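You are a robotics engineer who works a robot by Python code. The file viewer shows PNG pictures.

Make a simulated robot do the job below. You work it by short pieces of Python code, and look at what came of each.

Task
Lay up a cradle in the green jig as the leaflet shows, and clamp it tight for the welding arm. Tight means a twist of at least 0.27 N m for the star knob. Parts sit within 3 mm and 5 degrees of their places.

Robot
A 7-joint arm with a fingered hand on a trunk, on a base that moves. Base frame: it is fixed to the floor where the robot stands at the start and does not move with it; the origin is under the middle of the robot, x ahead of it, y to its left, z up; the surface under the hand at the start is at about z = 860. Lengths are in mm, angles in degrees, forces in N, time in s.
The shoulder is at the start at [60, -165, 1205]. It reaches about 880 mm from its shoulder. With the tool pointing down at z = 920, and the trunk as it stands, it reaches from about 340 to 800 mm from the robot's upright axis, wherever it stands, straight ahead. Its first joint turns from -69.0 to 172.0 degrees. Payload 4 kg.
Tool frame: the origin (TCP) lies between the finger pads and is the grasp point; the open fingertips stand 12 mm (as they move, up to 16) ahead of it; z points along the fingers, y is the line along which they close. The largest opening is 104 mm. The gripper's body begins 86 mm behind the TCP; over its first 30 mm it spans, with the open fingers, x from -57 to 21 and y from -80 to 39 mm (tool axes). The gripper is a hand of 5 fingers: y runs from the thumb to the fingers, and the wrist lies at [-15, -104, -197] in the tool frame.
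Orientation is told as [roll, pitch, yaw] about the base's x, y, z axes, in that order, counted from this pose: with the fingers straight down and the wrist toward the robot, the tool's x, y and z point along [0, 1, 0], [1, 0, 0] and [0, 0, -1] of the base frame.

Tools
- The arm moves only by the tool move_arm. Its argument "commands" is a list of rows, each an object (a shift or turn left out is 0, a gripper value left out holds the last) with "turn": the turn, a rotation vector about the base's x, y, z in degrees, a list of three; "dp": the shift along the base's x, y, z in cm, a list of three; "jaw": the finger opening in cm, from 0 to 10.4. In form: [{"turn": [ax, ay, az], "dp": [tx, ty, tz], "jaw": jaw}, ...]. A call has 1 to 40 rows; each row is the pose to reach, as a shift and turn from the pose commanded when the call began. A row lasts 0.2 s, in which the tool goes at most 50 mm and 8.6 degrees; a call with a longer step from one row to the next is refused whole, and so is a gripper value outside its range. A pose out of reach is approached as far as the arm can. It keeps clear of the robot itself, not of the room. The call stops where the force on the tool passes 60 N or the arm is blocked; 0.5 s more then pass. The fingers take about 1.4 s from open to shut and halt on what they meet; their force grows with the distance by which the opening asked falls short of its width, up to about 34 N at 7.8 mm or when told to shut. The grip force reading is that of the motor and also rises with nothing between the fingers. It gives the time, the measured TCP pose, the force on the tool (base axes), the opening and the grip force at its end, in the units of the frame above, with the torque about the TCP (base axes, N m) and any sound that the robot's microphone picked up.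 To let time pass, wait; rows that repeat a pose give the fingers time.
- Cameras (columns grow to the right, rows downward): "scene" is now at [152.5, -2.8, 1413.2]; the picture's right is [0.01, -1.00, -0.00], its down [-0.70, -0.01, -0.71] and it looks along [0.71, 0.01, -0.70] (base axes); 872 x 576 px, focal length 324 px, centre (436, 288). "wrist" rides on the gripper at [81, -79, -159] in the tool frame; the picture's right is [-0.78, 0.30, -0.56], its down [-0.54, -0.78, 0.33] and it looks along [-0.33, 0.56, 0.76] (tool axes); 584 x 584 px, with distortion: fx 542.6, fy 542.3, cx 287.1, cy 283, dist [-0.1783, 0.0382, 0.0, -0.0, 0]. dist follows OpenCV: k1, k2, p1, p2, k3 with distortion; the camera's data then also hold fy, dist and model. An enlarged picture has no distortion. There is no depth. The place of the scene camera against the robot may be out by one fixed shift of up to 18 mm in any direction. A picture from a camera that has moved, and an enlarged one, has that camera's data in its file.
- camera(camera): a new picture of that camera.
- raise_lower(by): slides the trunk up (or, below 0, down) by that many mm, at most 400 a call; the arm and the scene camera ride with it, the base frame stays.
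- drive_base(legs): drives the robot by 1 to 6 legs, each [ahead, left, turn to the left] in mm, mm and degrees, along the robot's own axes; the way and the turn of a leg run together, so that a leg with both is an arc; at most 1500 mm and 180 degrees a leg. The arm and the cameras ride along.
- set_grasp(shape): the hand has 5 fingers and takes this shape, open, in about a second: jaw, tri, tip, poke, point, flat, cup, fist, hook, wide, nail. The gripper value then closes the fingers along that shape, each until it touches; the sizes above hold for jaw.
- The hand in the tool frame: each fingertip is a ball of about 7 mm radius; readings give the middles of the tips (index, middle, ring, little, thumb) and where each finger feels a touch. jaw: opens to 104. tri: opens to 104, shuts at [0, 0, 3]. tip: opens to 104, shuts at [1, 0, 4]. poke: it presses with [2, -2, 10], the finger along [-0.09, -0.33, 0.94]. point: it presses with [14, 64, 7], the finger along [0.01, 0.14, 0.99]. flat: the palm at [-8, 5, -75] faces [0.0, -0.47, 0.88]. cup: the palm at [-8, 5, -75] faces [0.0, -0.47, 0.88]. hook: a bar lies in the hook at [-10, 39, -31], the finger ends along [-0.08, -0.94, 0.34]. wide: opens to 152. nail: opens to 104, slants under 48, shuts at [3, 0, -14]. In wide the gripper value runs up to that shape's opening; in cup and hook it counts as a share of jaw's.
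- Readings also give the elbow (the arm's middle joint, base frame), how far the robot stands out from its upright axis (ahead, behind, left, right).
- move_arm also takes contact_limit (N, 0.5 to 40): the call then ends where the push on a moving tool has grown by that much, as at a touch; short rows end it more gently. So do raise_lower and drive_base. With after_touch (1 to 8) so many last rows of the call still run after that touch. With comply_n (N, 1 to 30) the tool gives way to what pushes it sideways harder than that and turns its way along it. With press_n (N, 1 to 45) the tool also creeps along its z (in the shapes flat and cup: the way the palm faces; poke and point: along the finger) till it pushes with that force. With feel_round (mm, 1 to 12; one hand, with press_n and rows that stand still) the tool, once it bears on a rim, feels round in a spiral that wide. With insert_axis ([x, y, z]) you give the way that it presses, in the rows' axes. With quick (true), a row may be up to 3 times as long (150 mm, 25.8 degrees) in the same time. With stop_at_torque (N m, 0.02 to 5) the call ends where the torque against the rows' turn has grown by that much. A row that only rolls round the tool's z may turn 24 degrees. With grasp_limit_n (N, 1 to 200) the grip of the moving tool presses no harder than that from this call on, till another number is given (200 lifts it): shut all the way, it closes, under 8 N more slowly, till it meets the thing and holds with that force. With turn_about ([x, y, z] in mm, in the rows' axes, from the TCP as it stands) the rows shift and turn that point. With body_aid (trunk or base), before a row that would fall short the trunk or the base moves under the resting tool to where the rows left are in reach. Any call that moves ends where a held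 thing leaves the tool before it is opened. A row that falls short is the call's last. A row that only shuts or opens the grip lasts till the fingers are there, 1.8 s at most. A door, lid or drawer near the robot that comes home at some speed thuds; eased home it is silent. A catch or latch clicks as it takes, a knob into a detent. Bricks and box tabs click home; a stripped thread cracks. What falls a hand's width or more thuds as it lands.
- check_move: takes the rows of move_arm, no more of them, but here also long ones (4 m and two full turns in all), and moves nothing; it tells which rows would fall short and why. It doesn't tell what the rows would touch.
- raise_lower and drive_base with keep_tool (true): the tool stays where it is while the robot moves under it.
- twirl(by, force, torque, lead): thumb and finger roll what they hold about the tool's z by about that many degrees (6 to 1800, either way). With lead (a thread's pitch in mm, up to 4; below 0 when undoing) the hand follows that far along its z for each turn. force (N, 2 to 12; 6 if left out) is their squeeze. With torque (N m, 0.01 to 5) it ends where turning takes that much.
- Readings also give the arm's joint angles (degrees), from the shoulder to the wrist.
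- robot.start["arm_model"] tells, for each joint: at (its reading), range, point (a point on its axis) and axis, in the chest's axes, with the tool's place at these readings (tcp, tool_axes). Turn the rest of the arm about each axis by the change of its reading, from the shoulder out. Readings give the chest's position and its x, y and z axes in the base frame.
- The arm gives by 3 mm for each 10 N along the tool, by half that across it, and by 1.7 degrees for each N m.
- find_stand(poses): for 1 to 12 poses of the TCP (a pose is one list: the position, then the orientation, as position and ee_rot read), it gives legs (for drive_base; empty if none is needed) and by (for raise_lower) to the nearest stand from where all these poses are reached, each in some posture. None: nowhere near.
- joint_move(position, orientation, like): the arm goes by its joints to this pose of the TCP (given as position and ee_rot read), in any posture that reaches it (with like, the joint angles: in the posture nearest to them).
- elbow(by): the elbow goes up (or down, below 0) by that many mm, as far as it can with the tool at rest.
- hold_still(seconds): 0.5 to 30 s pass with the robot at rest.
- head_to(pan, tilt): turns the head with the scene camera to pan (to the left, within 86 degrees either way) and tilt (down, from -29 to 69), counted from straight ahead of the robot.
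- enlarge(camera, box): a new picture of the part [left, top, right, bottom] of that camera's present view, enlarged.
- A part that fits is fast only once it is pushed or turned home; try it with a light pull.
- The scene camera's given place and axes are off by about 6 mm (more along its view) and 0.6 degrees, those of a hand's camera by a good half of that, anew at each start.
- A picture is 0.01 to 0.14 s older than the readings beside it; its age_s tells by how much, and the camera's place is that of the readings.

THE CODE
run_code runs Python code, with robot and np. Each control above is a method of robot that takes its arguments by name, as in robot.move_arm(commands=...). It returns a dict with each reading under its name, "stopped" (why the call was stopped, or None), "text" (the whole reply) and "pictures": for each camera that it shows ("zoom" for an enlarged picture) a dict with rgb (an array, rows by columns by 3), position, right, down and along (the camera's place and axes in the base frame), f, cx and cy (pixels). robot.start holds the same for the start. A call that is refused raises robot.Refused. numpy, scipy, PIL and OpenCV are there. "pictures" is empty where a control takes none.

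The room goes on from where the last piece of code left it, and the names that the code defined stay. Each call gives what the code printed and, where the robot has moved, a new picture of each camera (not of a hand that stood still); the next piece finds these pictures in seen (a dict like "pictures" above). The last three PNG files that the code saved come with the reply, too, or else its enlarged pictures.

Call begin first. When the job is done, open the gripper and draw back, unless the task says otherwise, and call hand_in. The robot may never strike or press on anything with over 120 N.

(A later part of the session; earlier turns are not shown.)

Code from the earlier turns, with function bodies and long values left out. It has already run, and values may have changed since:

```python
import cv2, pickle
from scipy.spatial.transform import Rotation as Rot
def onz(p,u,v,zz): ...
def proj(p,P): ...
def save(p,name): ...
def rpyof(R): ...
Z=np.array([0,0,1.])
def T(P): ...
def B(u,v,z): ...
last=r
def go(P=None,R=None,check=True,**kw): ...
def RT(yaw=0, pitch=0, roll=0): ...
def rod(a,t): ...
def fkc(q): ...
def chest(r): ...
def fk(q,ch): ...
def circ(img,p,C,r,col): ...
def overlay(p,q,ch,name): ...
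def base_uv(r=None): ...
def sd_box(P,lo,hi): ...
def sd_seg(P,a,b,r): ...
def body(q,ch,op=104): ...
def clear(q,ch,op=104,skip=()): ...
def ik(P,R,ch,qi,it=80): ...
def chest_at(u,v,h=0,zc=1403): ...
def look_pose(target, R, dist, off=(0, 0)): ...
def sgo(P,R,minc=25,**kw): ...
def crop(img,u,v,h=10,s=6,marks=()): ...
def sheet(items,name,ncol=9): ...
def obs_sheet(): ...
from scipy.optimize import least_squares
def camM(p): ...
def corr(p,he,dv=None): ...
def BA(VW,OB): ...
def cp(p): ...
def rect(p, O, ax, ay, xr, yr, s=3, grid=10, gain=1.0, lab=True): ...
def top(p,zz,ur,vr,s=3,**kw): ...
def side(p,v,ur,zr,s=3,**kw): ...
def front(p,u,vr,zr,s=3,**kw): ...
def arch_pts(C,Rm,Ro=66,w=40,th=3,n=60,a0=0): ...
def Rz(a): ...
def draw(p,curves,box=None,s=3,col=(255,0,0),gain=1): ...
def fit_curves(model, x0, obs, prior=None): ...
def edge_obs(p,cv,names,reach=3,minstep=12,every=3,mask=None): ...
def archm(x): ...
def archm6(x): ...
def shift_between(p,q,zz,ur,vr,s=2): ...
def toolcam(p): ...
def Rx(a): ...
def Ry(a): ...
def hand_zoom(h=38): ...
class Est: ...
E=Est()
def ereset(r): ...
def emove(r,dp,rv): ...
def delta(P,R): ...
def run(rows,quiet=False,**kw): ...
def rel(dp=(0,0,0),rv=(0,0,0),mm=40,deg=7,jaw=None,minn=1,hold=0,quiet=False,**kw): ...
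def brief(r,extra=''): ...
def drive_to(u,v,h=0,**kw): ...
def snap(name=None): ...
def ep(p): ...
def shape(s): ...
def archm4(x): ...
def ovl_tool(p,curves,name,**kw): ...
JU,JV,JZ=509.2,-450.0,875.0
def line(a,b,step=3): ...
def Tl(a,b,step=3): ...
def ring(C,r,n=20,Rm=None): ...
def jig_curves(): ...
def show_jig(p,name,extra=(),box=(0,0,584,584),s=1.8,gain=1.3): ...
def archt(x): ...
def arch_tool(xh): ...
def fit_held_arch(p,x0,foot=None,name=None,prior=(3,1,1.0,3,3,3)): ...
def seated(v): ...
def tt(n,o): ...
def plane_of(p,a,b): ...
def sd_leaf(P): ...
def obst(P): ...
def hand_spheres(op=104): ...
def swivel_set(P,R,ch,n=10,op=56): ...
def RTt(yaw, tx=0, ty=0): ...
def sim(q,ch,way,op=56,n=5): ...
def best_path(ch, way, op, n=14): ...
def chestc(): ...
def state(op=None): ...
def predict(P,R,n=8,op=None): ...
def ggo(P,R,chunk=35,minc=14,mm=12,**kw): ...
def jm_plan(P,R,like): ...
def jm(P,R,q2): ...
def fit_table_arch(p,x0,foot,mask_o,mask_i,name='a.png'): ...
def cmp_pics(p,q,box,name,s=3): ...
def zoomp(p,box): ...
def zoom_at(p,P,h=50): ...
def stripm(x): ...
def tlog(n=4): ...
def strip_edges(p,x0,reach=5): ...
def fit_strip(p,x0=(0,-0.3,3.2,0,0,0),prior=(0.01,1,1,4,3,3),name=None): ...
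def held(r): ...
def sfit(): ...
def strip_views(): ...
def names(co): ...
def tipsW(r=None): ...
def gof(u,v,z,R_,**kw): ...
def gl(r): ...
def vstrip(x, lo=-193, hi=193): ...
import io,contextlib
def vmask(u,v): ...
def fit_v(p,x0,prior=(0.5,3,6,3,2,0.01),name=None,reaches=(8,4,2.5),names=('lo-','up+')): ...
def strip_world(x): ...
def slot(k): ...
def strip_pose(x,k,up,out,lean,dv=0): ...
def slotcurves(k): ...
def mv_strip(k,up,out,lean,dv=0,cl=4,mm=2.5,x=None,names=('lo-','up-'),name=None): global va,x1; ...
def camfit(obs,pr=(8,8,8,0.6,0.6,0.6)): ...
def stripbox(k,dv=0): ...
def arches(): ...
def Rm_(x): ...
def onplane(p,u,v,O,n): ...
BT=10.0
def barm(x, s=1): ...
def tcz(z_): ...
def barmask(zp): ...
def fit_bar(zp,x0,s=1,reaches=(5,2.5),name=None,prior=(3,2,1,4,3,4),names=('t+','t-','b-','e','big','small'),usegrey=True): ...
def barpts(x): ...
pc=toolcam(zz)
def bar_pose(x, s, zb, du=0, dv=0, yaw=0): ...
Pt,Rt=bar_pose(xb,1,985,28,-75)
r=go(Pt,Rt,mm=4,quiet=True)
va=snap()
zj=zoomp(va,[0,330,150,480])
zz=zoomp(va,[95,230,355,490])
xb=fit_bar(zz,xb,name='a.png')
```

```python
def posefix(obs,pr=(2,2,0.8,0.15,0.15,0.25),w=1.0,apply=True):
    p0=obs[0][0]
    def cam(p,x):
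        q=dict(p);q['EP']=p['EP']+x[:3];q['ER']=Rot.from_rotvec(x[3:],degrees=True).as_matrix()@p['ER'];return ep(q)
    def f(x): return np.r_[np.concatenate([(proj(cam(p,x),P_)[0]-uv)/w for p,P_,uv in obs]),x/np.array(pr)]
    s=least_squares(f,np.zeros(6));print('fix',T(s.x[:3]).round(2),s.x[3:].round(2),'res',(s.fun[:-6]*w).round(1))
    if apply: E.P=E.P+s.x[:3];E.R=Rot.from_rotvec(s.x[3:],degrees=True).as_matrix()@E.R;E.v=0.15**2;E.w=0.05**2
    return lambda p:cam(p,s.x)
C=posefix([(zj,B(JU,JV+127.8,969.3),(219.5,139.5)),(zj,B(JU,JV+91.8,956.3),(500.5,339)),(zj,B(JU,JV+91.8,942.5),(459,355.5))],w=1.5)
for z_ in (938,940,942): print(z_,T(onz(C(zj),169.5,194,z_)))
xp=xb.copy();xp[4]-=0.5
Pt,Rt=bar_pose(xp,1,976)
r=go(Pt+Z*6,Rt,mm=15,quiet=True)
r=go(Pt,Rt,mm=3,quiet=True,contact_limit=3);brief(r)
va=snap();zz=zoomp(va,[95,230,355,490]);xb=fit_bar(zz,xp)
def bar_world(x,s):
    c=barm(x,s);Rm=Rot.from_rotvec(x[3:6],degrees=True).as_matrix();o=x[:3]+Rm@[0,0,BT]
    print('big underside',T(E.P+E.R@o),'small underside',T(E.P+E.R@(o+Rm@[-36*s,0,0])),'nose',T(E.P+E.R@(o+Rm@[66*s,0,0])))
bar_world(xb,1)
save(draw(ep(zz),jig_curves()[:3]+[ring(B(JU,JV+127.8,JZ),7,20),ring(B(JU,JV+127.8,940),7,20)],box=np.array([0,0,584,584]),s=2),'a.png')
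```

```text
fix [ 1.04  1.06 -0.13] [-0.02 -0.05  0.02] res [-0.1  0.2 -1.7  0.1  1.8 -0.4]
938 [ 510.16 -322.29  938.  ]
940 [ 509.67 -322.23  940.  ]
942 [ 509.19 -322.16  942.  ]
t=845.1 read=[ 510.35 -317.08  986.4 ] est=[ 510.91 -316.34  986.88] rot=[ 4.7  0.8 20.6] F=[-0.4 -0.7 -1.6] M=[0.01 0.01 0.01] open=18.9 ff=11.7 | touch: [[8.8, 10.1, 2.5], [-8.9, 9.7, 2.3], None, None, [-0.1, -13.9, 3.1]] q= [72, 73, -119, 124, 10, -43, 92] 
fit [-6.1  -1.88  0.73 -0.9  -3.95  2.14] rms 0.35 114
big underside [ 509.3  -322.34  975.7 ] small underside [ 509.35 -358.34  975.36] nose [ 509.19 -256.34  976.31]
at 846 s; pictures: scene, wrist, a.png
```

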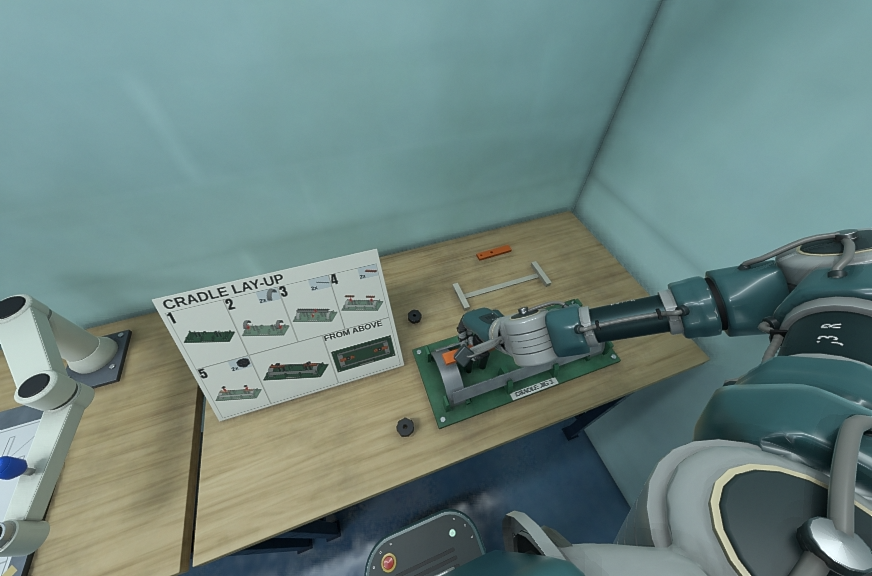

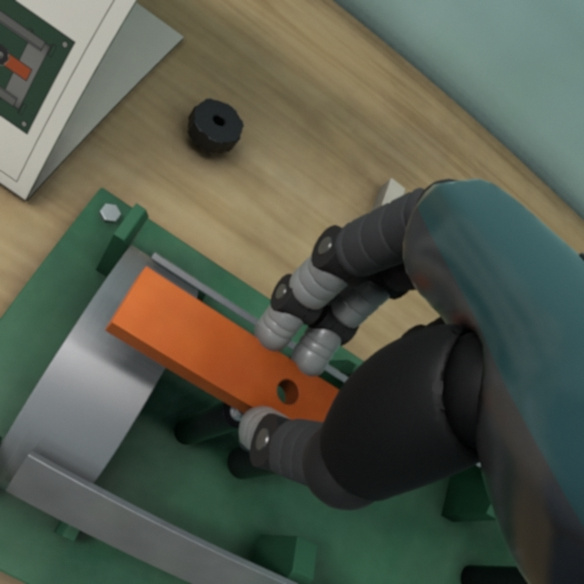

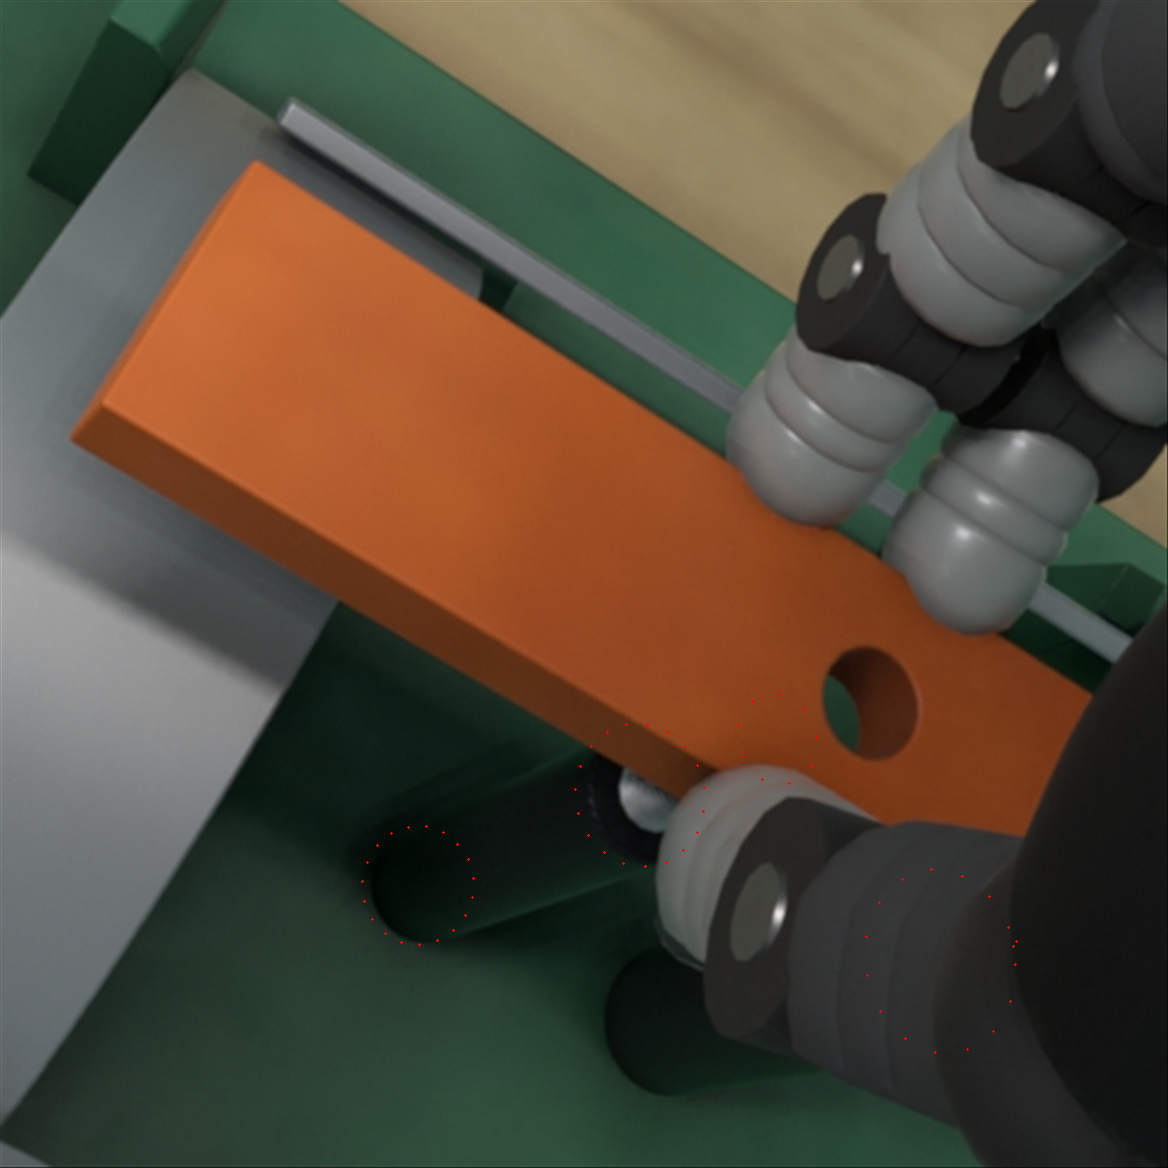

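```python
xp=xb.copy()
def mv_bar(s,zb,du=0,dv=0,yaw=0,mm=1.2,cl=3):
    Pt,Rt=bar_pose(xp,s,zb,du,dv,yaw)
    r=go(Pt,Rt,mm=mm,deg=1,contact_limit=cl,quiet=True,hold=2,check=False)
    F=np.array(r.get('mean force',r['ft_force']));print('zb',zb,'F',T(F+[0,0,2.1]).round(1),'M',T(r['ft_torque']).round(2),r['stopped'],T(E.P),r.get('sound'));return r
r=mv_bar(1,970.5,0.1,-0.3,mm=2)
r=mv_bar(1,966.5,0.1,-0.3,mm=0.7)
if not r['stopped']: r=mv_bar(1,959,0.1,-0.3,mm=1.2)
va=snap();zz=zoomp(va,[95,230,355,490]);xb=fit_bar(zz,xp,name='a.png',names=('t+','t-','b-','e'));bar_world(xb,1)
```

```text
zb 970.5 F [-0.1  0.1  0.1] M [-0.01  0.03  0.01] None [ 511.02 -316.43  981.55] None
zb 966.5 F [ 0.1 -0.1 -0.3] M [-0.03 -0.01  0.  ] None [ 510.95 -316.29  977.63] None
zb 959 F [-0.3  0.5  0.2] M [-0.01 -0.01 -0.04] None [ 510.91 -316.52  970.16] None
fit [-6.32 -1.69  1.12 -0.86 -3.34  1.83] rms 0.15 73
big underside [ 509.42 -322.7   958.64] small underside [ 509.61 -358.7   958.26] nose [ 509.08 -256.71  959.33]
at 851 s; pictures: scene, wrist, a.png
```

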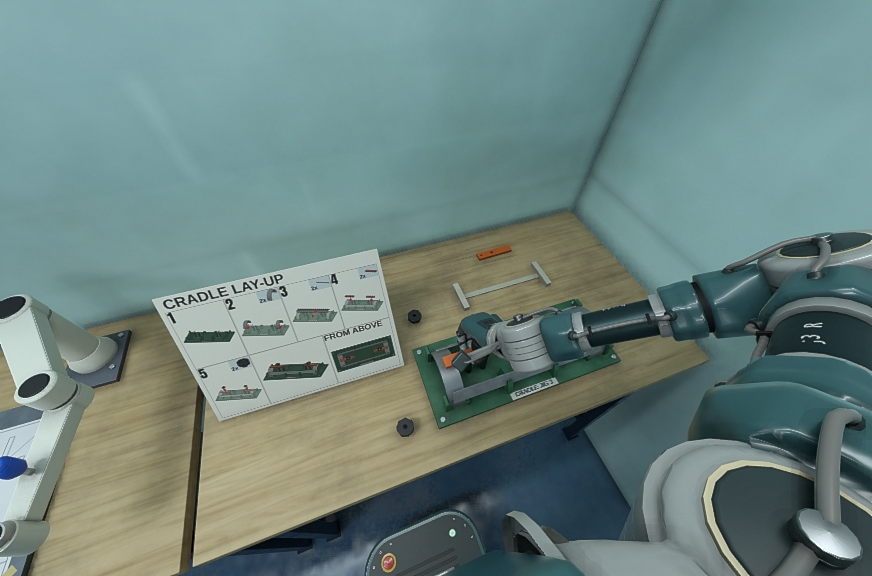

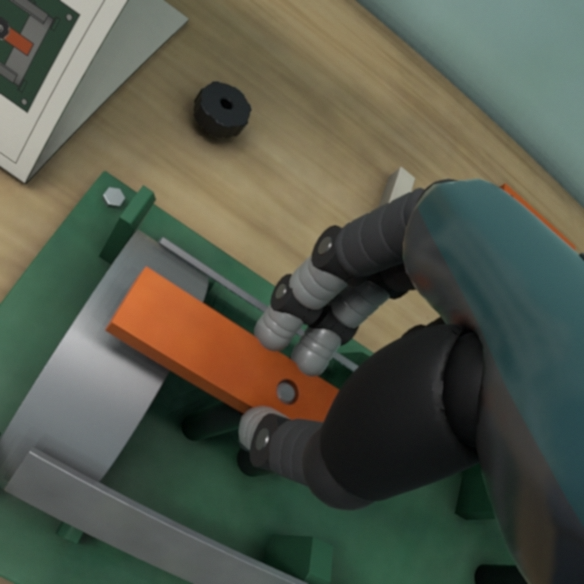

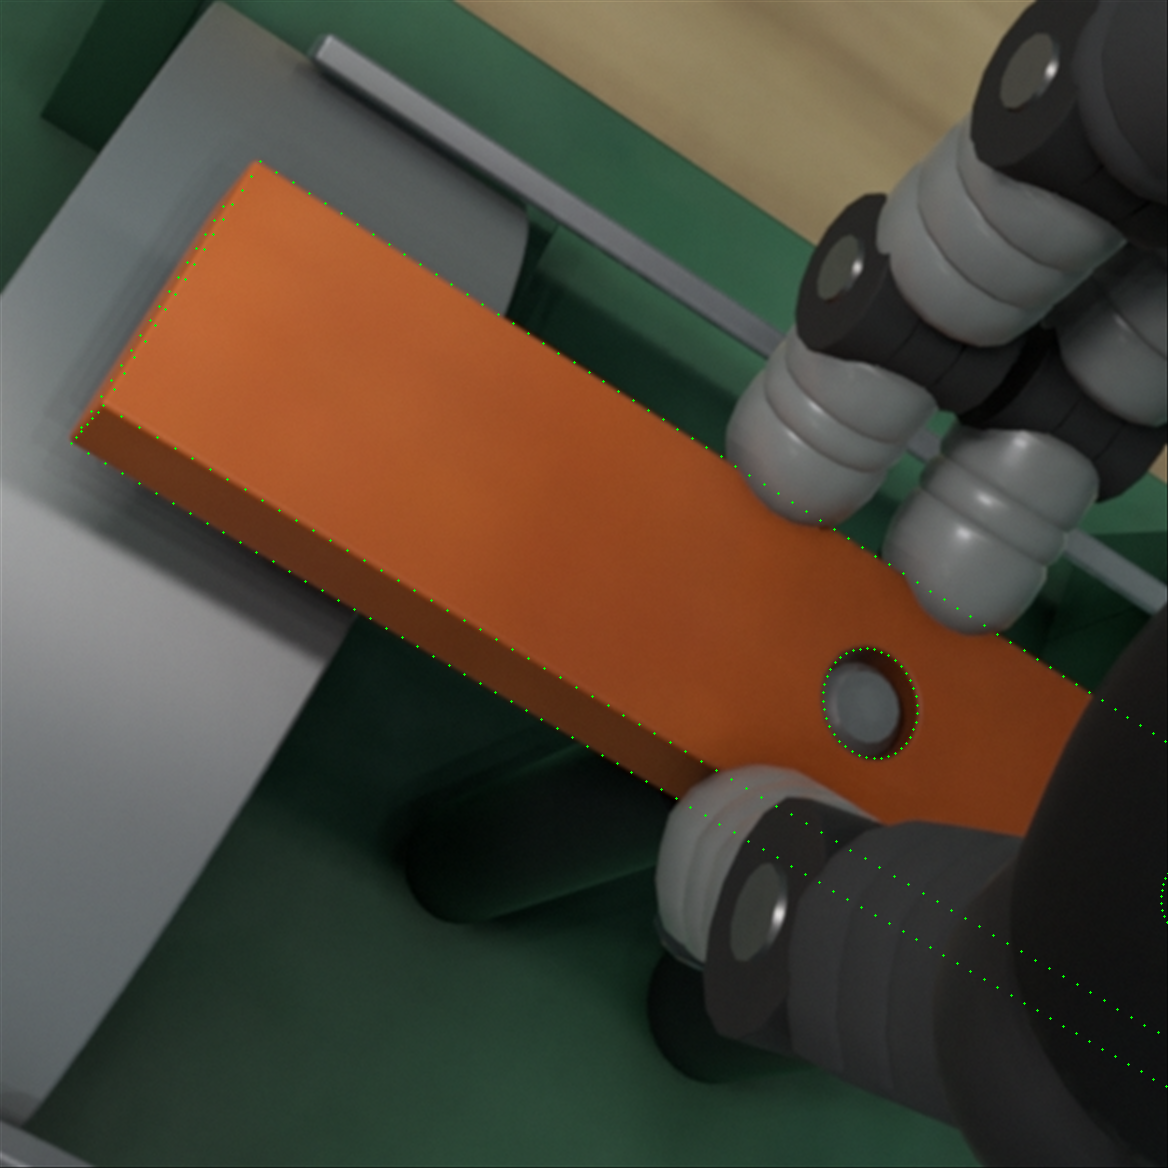

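```python
for zb_ in (953,947,944.5,943.3,942.3,941.3):
    r=mv_bar(1,zb_,0,0,mm=1.0 if zb_>945 else 0.6)
    F=np.array(r.get('mean force',r['ft_force']))+[0,0,2.1]
    if r['stopped'] or F[2]>2: break
va=snap();zz=zoomp(va,[95,230,355,490]);xb=fit_bar(zz,xb,name='a.png',names=('t+','t-','b-','e'));bar_world(xb,1)
```

```text
zb 953 F [-0.6 -0.   1.8] M [-0.03 -0.01 -0.01] stopped in row 9: the force on the tool changed by as much as was asked; the commanded pose now lies on the row's line, as far along as the tool got [ 511.36 -315.31  967.6 ] None
fit [-6.18 -3.31  1.27  0.76 -2.9   3.35] rms 0.2 40
big underside [ 508.   -321.33  955.95] small underside [ 507.35 -357.32  955.3 ] nose [ 509.2  -255.35  957.14]
at 854 s; pictures: scene, wrist, a.png
```

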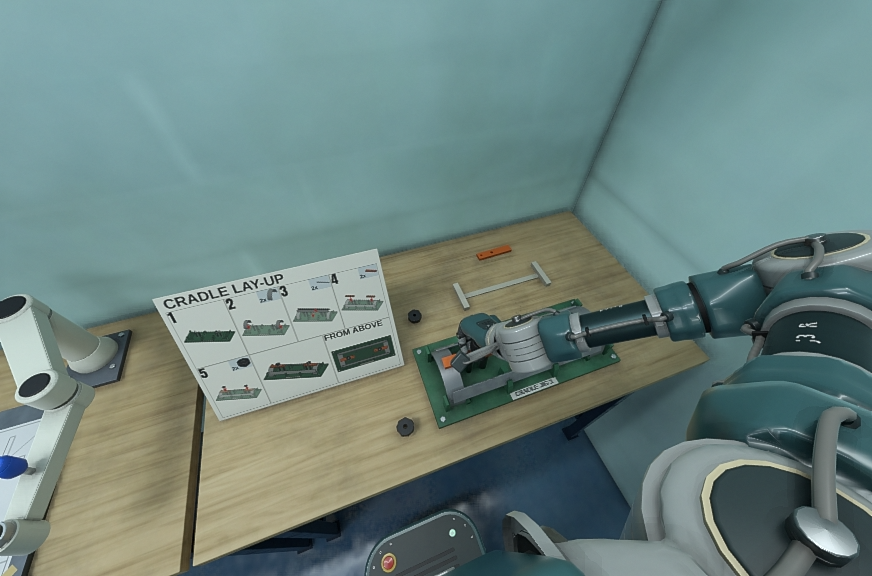

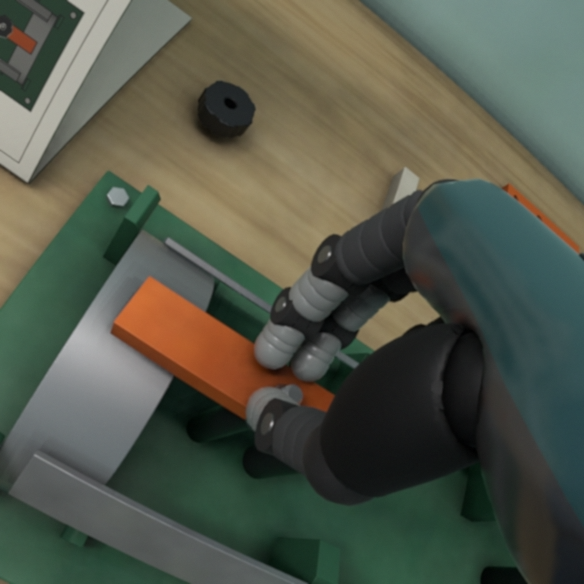

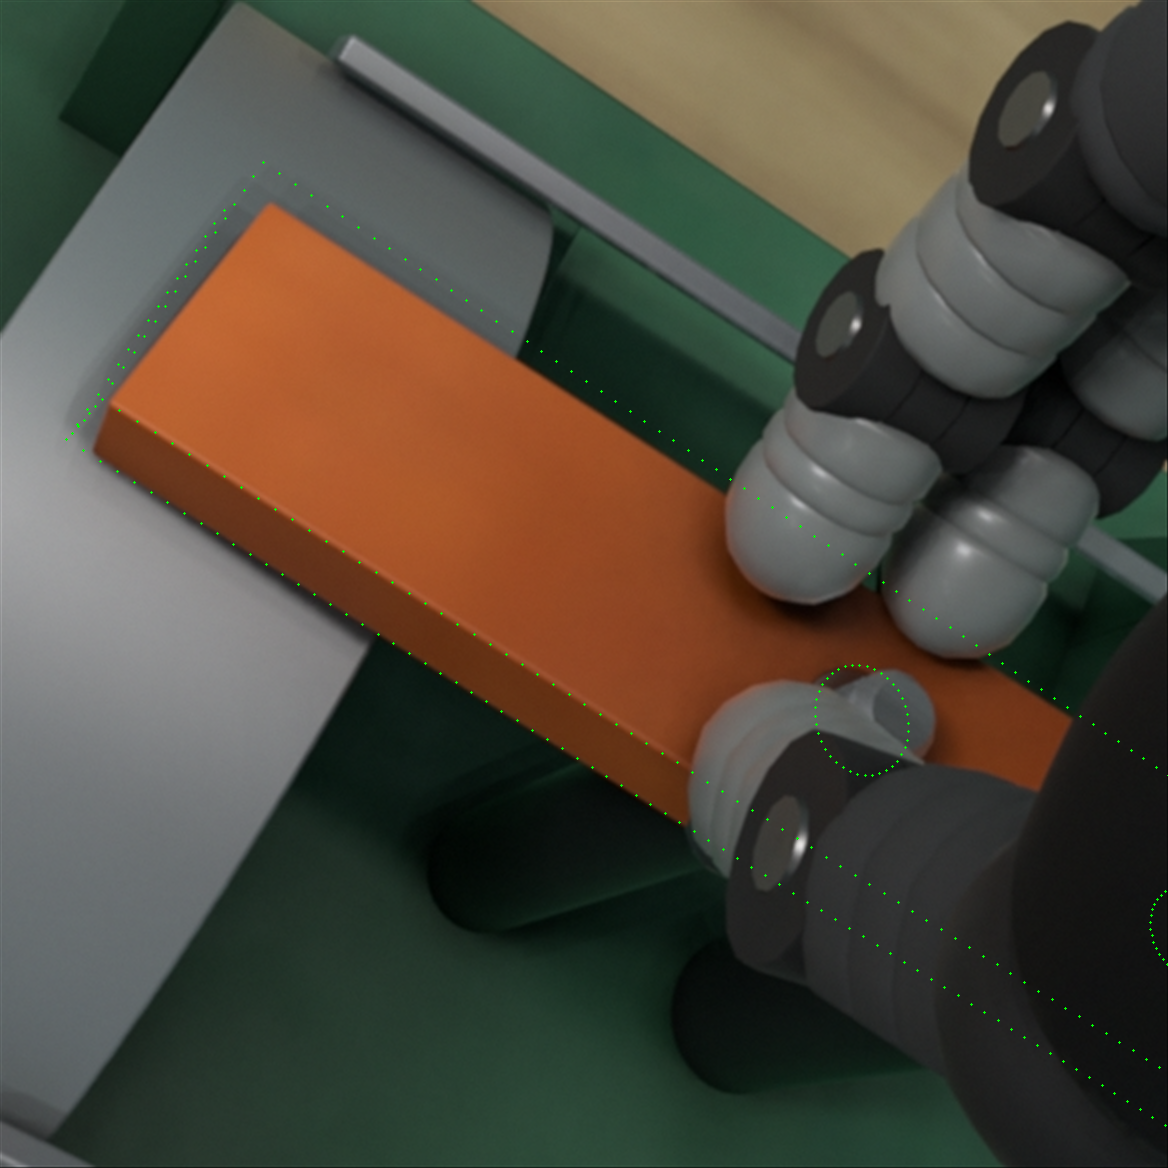

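```python
gl(last)
r=rel((0,0,0),jaw=40,hold=3,quiet=True);gl(r)
r=rel((0,0,35),mm=8,quiet=True,contact_limit=5)
r=ggo(B(535,-410,1010),RT(0),chunk=100,mm=18)
va=snap();show_jig(ep(va),'a.png',s=2)
z1=robot.enlarge(camera='scene',box=[430,335,510,400])['pictures']['zoom'];save(z1,'b.png')
```

```text
touch [None, [-8.1, 10.3, 8.5], None, None, [-3.1, -14.0, 9.7]] tips [[7.0, 9.3, 2.5], [-9.0, 13.1, 2.8], [0.7, -11.9, 0.9]] F [-1.57, -0.37, 3.88] open 16.9 ff 12.3 None
   touch None tips [[8.8, 27.3, 3.7], [-9.2, 27.4, 4.5], [0.2, -28.3, 3.3]] F [-0.44, -0.16, -0.09] open 40.1 ff 0.0 None
t=861.0 read=[ 533.5  -411.11 1008.  ] est=[ 534.42 -410.43 1009.23] rot=[ 0.1  0.1 18.2] F=[-0.4 -0.3  0.6] M=[-0.01  0.    0.02] open=40.1 ff=0.0 q= [75, 82, -115, 118, 22, -36, 76] 
   least clearance (159.0, 'table', 'th') elbow [ 226.66 -587.27 1392.1 ]
at 862 s; pictures: scene, wrist, a.png, b.png
```

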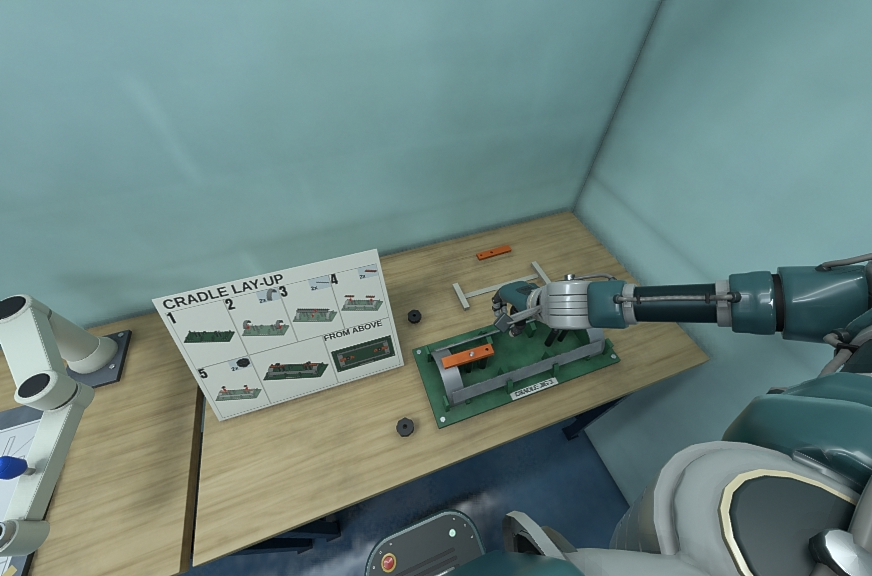

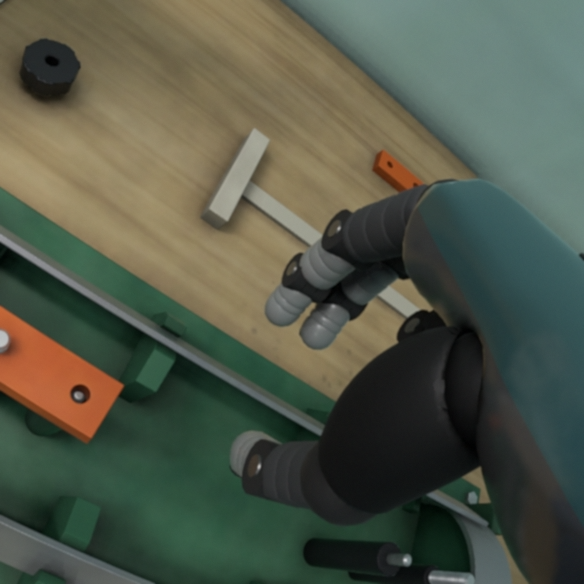

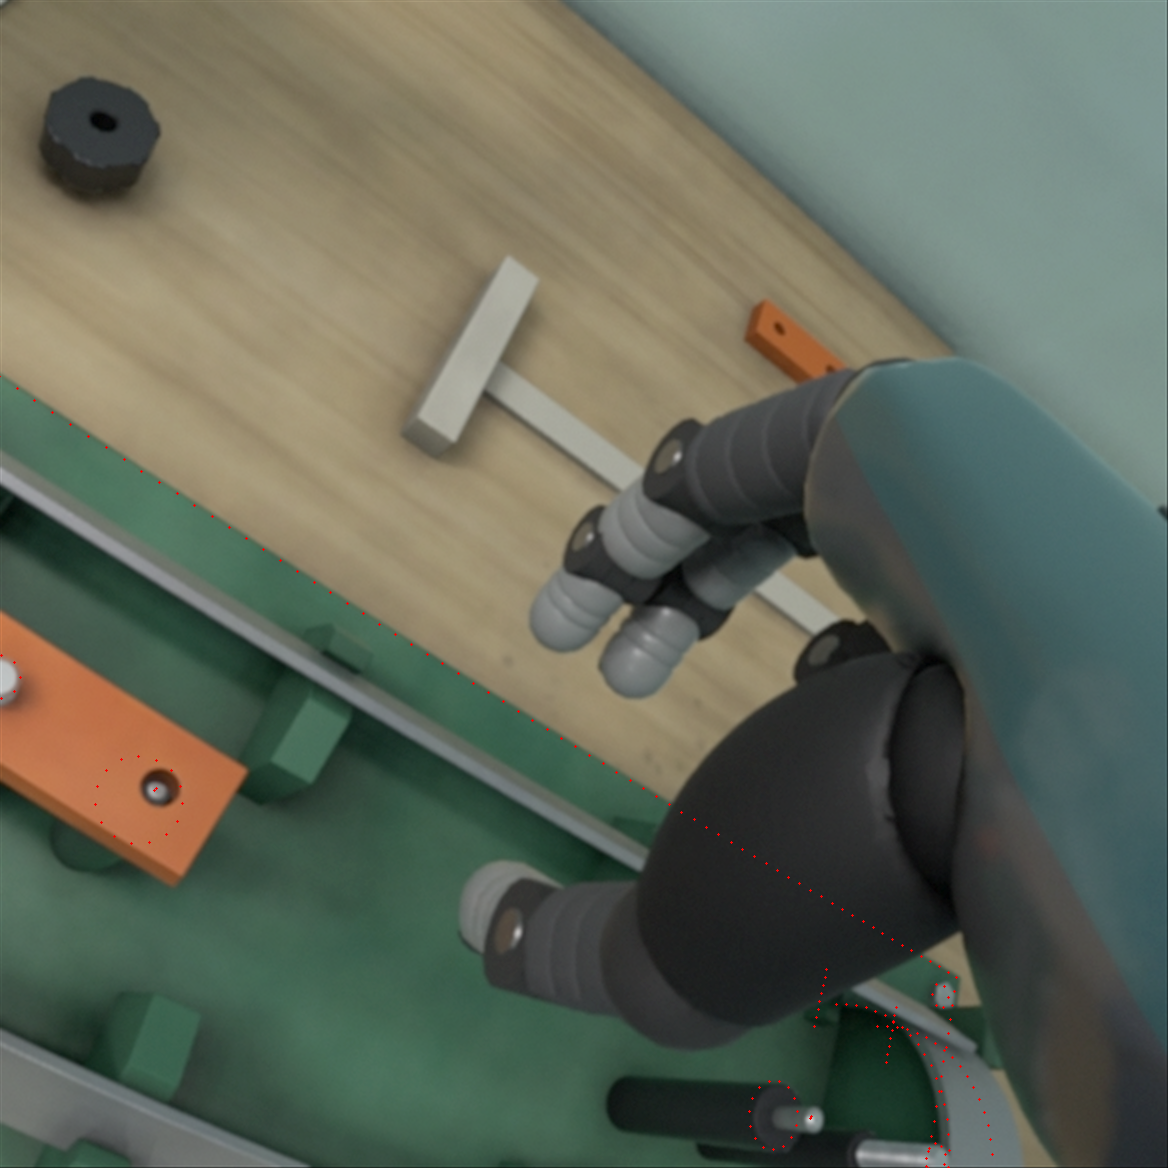

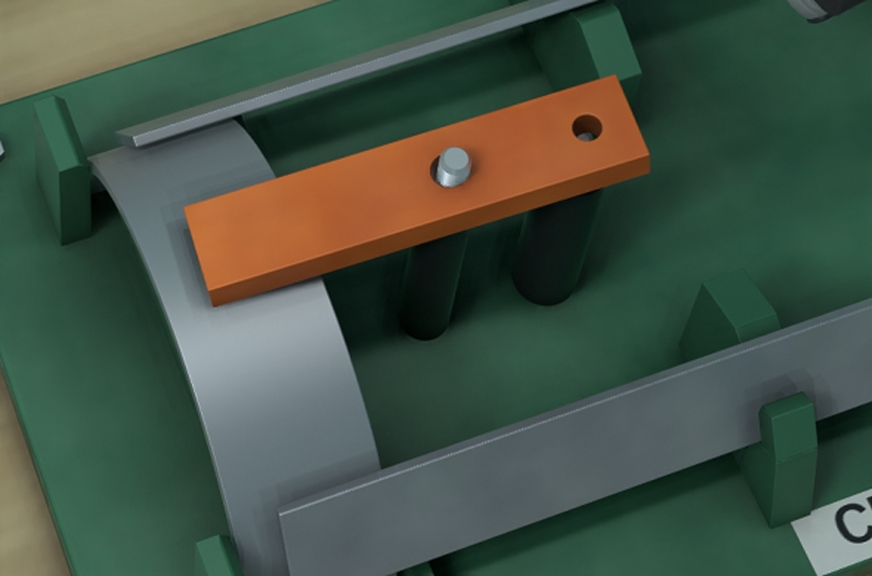

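```python
r=ggo(B(535,-370,1010),RT(0),chunk=100,mm=18)
va=snap();zz=zoomp(va,[0,230,230,460]);save(zz,'a.png')
r=shape('tip');gl(r);print(r['fingertips'])
r=rel((0,0,0),jaw=0,hold=4,grasp_limit_n=6,quiet=True);gl(r);print(r['fingertips'])
```

```text
t=862.5 read=[ 534.34 -368.1  1009.  ] est=[ 534.81 -369.45 1009.71] rot=[ 0.  -0.2 18.2] F=[-0.4  0.4 -0.1] M=[0.01 0.04 0.03] open=40.1 ff=0.1 q= [78, 78, -119, 122, 18, -43, 83] 
   least clearance (159.0, 'table', 'th') elbow [ 251.54 -581.49 1383.9 ]
   touch None tips [[0.3, 58.9, 3.2], [-9.6, -3.2, -42.4], [0.3, -58.2, 1.5]] F None open 98.8 ff 0.1 None
[[0.3, 58.9, 3.2], [-9.6, -3.2, -42.4], [-24.7, -6.7, -54.8], [-36.8, -8.1, -61.6], [0.3, -58.2, 1.5]]
   touch None tips [[1.5, 3.0, 4.1], [-9.6, -4.8, -55.0], [-0.2, -7.0, 2.3]] F [-0.04, 0.06, -0.04] open 0.0 ff 5.3 None
[[1.5, 3.0, 4.1], [-9.6, -4.8, -55.0], [-24.8, -7.9, -62.8], [-36.5, -8.1, -68.9], [-0.2, -7.0, 2.3]]
at 869 s; pictures: scene, wrist, a.png
```

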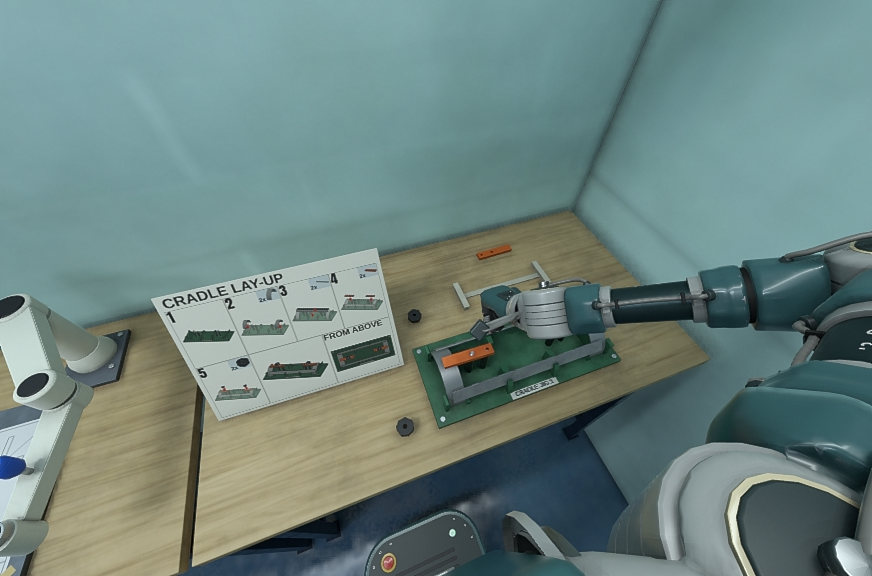

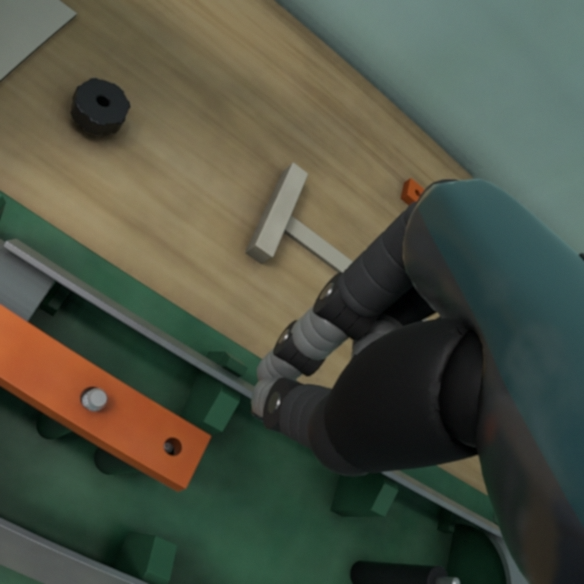

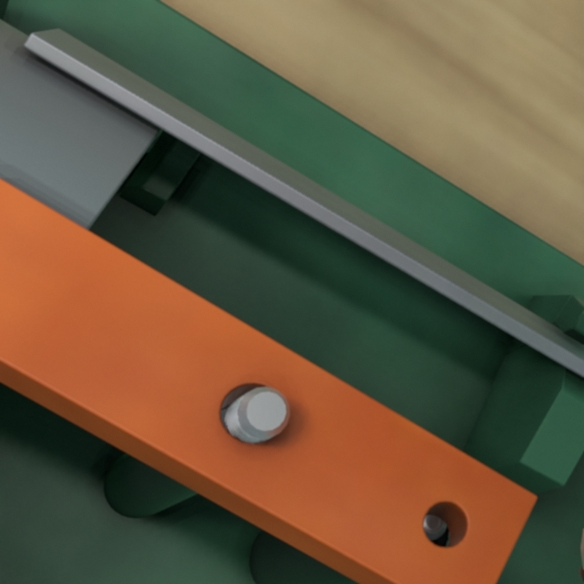

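```python
r=go(B(507.5,-345,995),RT(0),mm=12,quiet=True)
r=go(B(507.5,-345,982),RT(0),mm=4,contact_limit=3,quiet=True);brief(r)
for k_ in range(12):
    r=rel((0,0,-2),mm=0.8,hold=2,quiet=True)
    print(T(E.P).round(1),T(r['mean force']).round(1),r.get('touch'),r.get('sound'))
    if r['mean force'][2]>6: break
va=snap()
z1=robot.enlarge(camera='scene',box=[430,335,510,400])['pictures']['zoom'];save(z1,'b.png')
```

```text
t=871.8 read=[ 507.92 -346.09  981.1 ] est=[ 507.58 -345.21  981.82] rot=[ 0.  -0.2 18.3] F=[-0.4  0.8  0.5] M=[ 0.02 -0.04  0.02] open=0.0 ff=5.6 q= [70, 74, -118, 124, 7, -47, 93] 
[ 507.6 -345.2  979.6] [-0.6 -0.1  0.1] None None
[ 507.6 -345.2  977.4] [0.  0.2 0.3] None None
[ 507.5 -345.2  975.4] [ 0.2 -0.   0. ] None None
[ 507.6 -345.4  973.5] [-0.2 -0.2  1.9] None None
[ 507.6 -345.5  971.8] [-0.6  0.4  5.7] [[1.3, 3.3, 8.0], None, None, None, None] None
[ 507.7 -345.4  969.7] [0.1 0.3 0.3] None None
[ 507.6 -345.4  967.6] [ 0.  -0.1  0. ] None None
[ 507.5 -345.4  965.6] [-0.2  0.5 -0.4] None None
[ 507.6 -345.4  963.6] [0.2 0.3 0.4] None None
[ 507.5 -345.3  961.7] [-1.   0.6  3.4] None None
[ 507.4 -345.2  959.8] [-2.4 -0.4  6. ] None None
at 891 s; pictures: scene, wrist, b.png
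```

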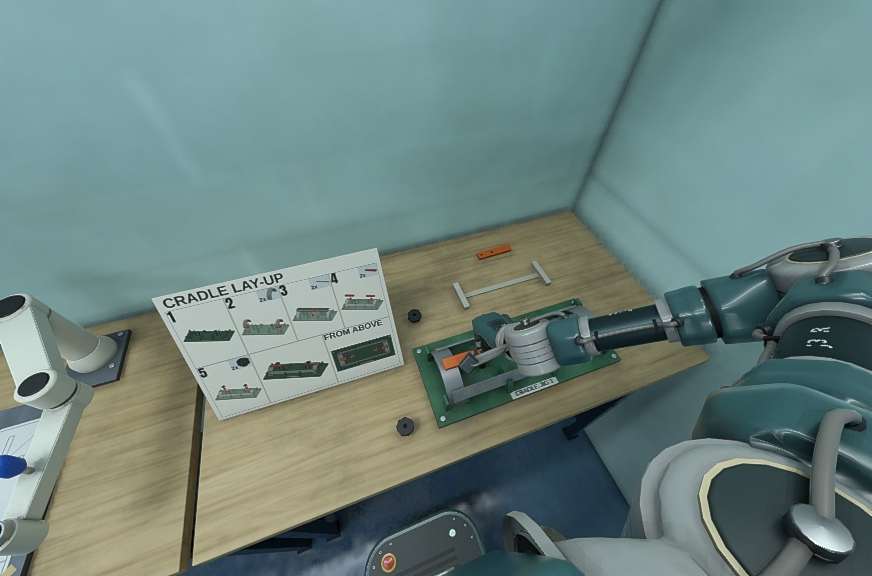

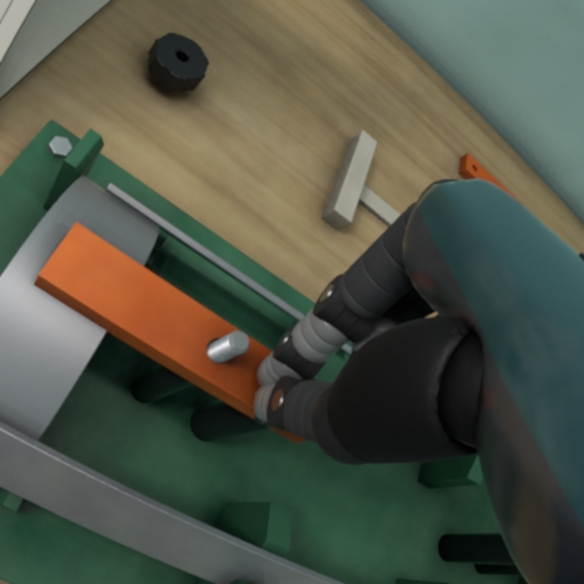

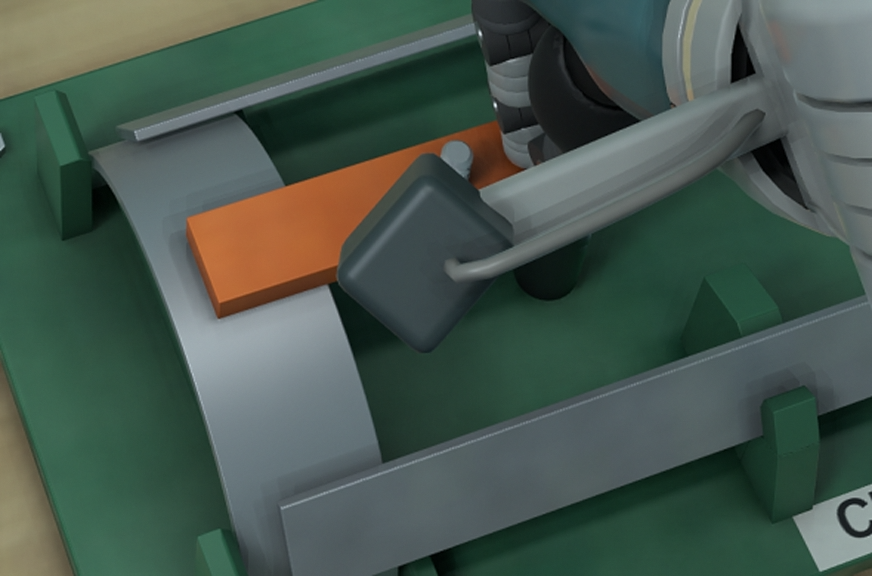

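```python
r=rel((0,0,25),mm=6,quiet=True)
r=ggo(B(535,-390,1010),RT(0),chunk=100,mm=18)
r=shape('tri')
r=rel((0,0,0),jaw=44,hold=1,quiet=True)
va=snap()
def barseat(s):
    x=np.array([0,0,0,0,0,0.]);c=barm(x,s);return [B(JU,JV+s*127.8,952.8)+cc@RT(0).T for cc in c.values()]
z1=robot.enlarge(camera='scene',box=[430,335,510,400])['pictures']['zoom'];save(z1,'b.png')
show_jig(ep(va),'a.png',s=2,extra=barseat(1))
```

```text
t=896.6 read=[ 535.12 -390.58 1009.4 ] est=[ 535.01 -390.06 1009.93] rot=[-0.3 -0.1 18.4] F=[ 0.4 -0.2  1.2] M=[ 0.   -0.05  0.  ] open=0.0 ff=5.8 q= [76, 80, -117, 120, 20, -40, 79] 
   least clearance (160.0, 'table', 'th') elbow [ 239.67 -589.04 1391.2 ]
at 901 s; pictures: scene, wrist, b.png, a.png
```

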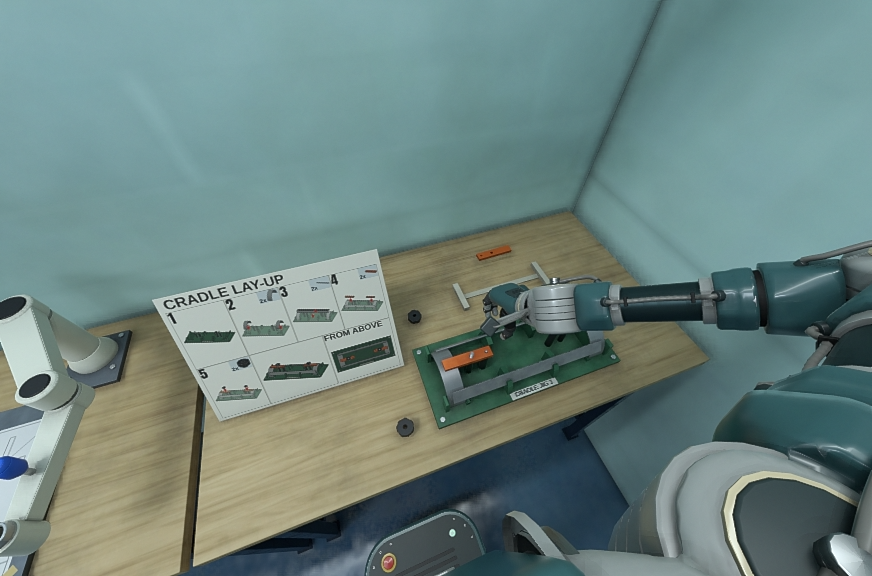

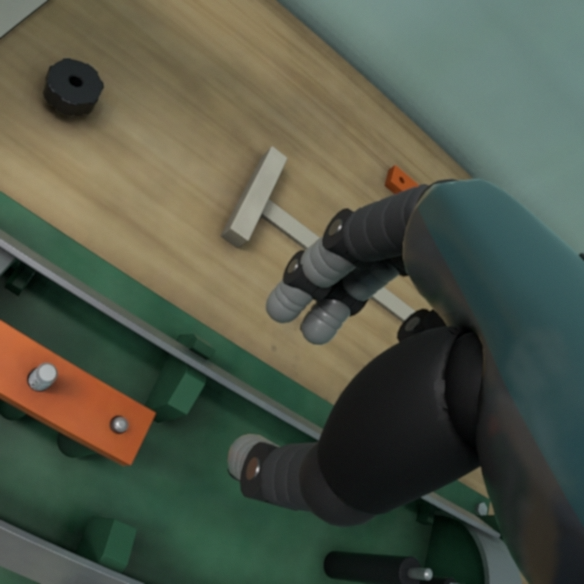

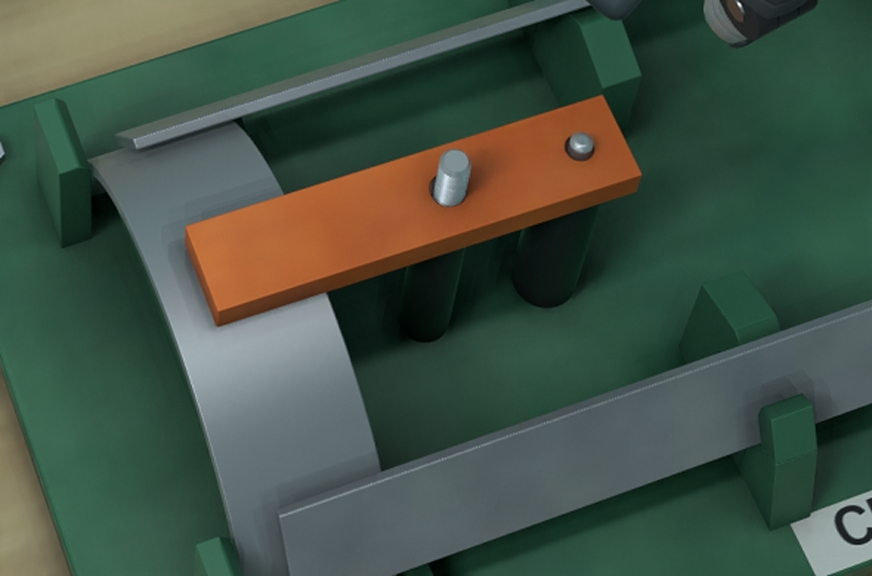

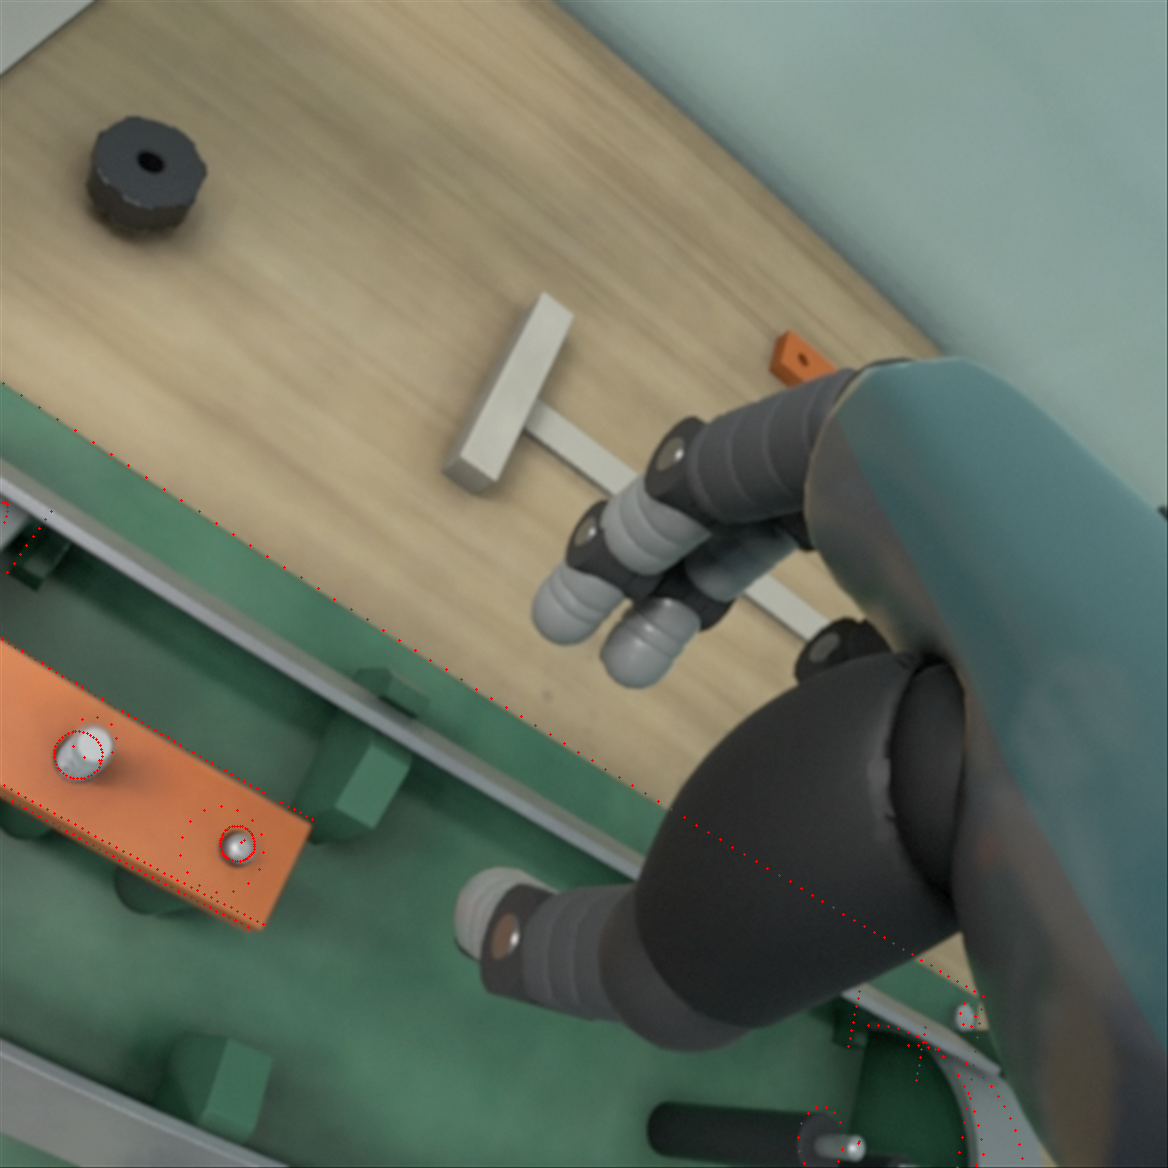

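```python
ggo(B(600,-370,1020),RT(0),chunk=100,mm=25)
drive_to(240,-260,0)
state()
ggo(B(820,-590,965),RTt(0,-15),chunk=80,mm=25)
va=snap()
save(top(ep(va),870,(815,885),(-630,-485),7,grid=5),'a.png')
```

```text
t=901.7 read=[ 599.3  -370.73 1021.1 ] est=[ 599.9  -370.1  1020.15] rot=[-0.2  0.  18.4] F=[-0.6 -1.4 -0.1] M=[0.02 0.   0.  ] open=42.8 ff=0.0 q= [82, 70, -117, 112, 30, -41, 76] 
   least clearance (165.0, 'leaf', 'f') elbow [ 296.41 -568.42 1389.8 ]
t=903.9 read=[ 738.71 -537.43 1020.3 ] est=[ 738.71 -537.43 1020.3 ] rot=[-0.2  0.2 18.4] F=[ 0.  -0.2 -0.8] M=[0.01 0.01 0.01] open=42.8 ff=0.0 q= [82, 70, -117, 112, 30, -41, 76] 
base [ 241.22 -254.72    0.6 ] [559.0, 240.0, 240.0, 558.0]
clear [(108.0, 'side', 'upper'), (169.0, 'wall', 'f'), (170.0, 'table', 'th'), (252.0, 'leaf', 'cam')] elbow [ 435.56 -733.35 1388.9 ] q [  82.   70. -117.  112.   30.  -41.   76.]
t=906.1 read=[ 820.29 -588.21  964.6 ] est=[ 820.11 -589.34  964.85] rot=[ 0.  15.1 18.4] F=[ 0.  -0.7 -0.4] M=[-0.01  0.    0.01] open=42.8 ff=0.0 q= [81, 53, -119, 75, 79, -34, 34] 
   least clearance (80.0, 'wall', 'f') elbow [ 521.23 -679.42 1374.9 ]
at 907 s; pictures: scene, wrist, a.png
```

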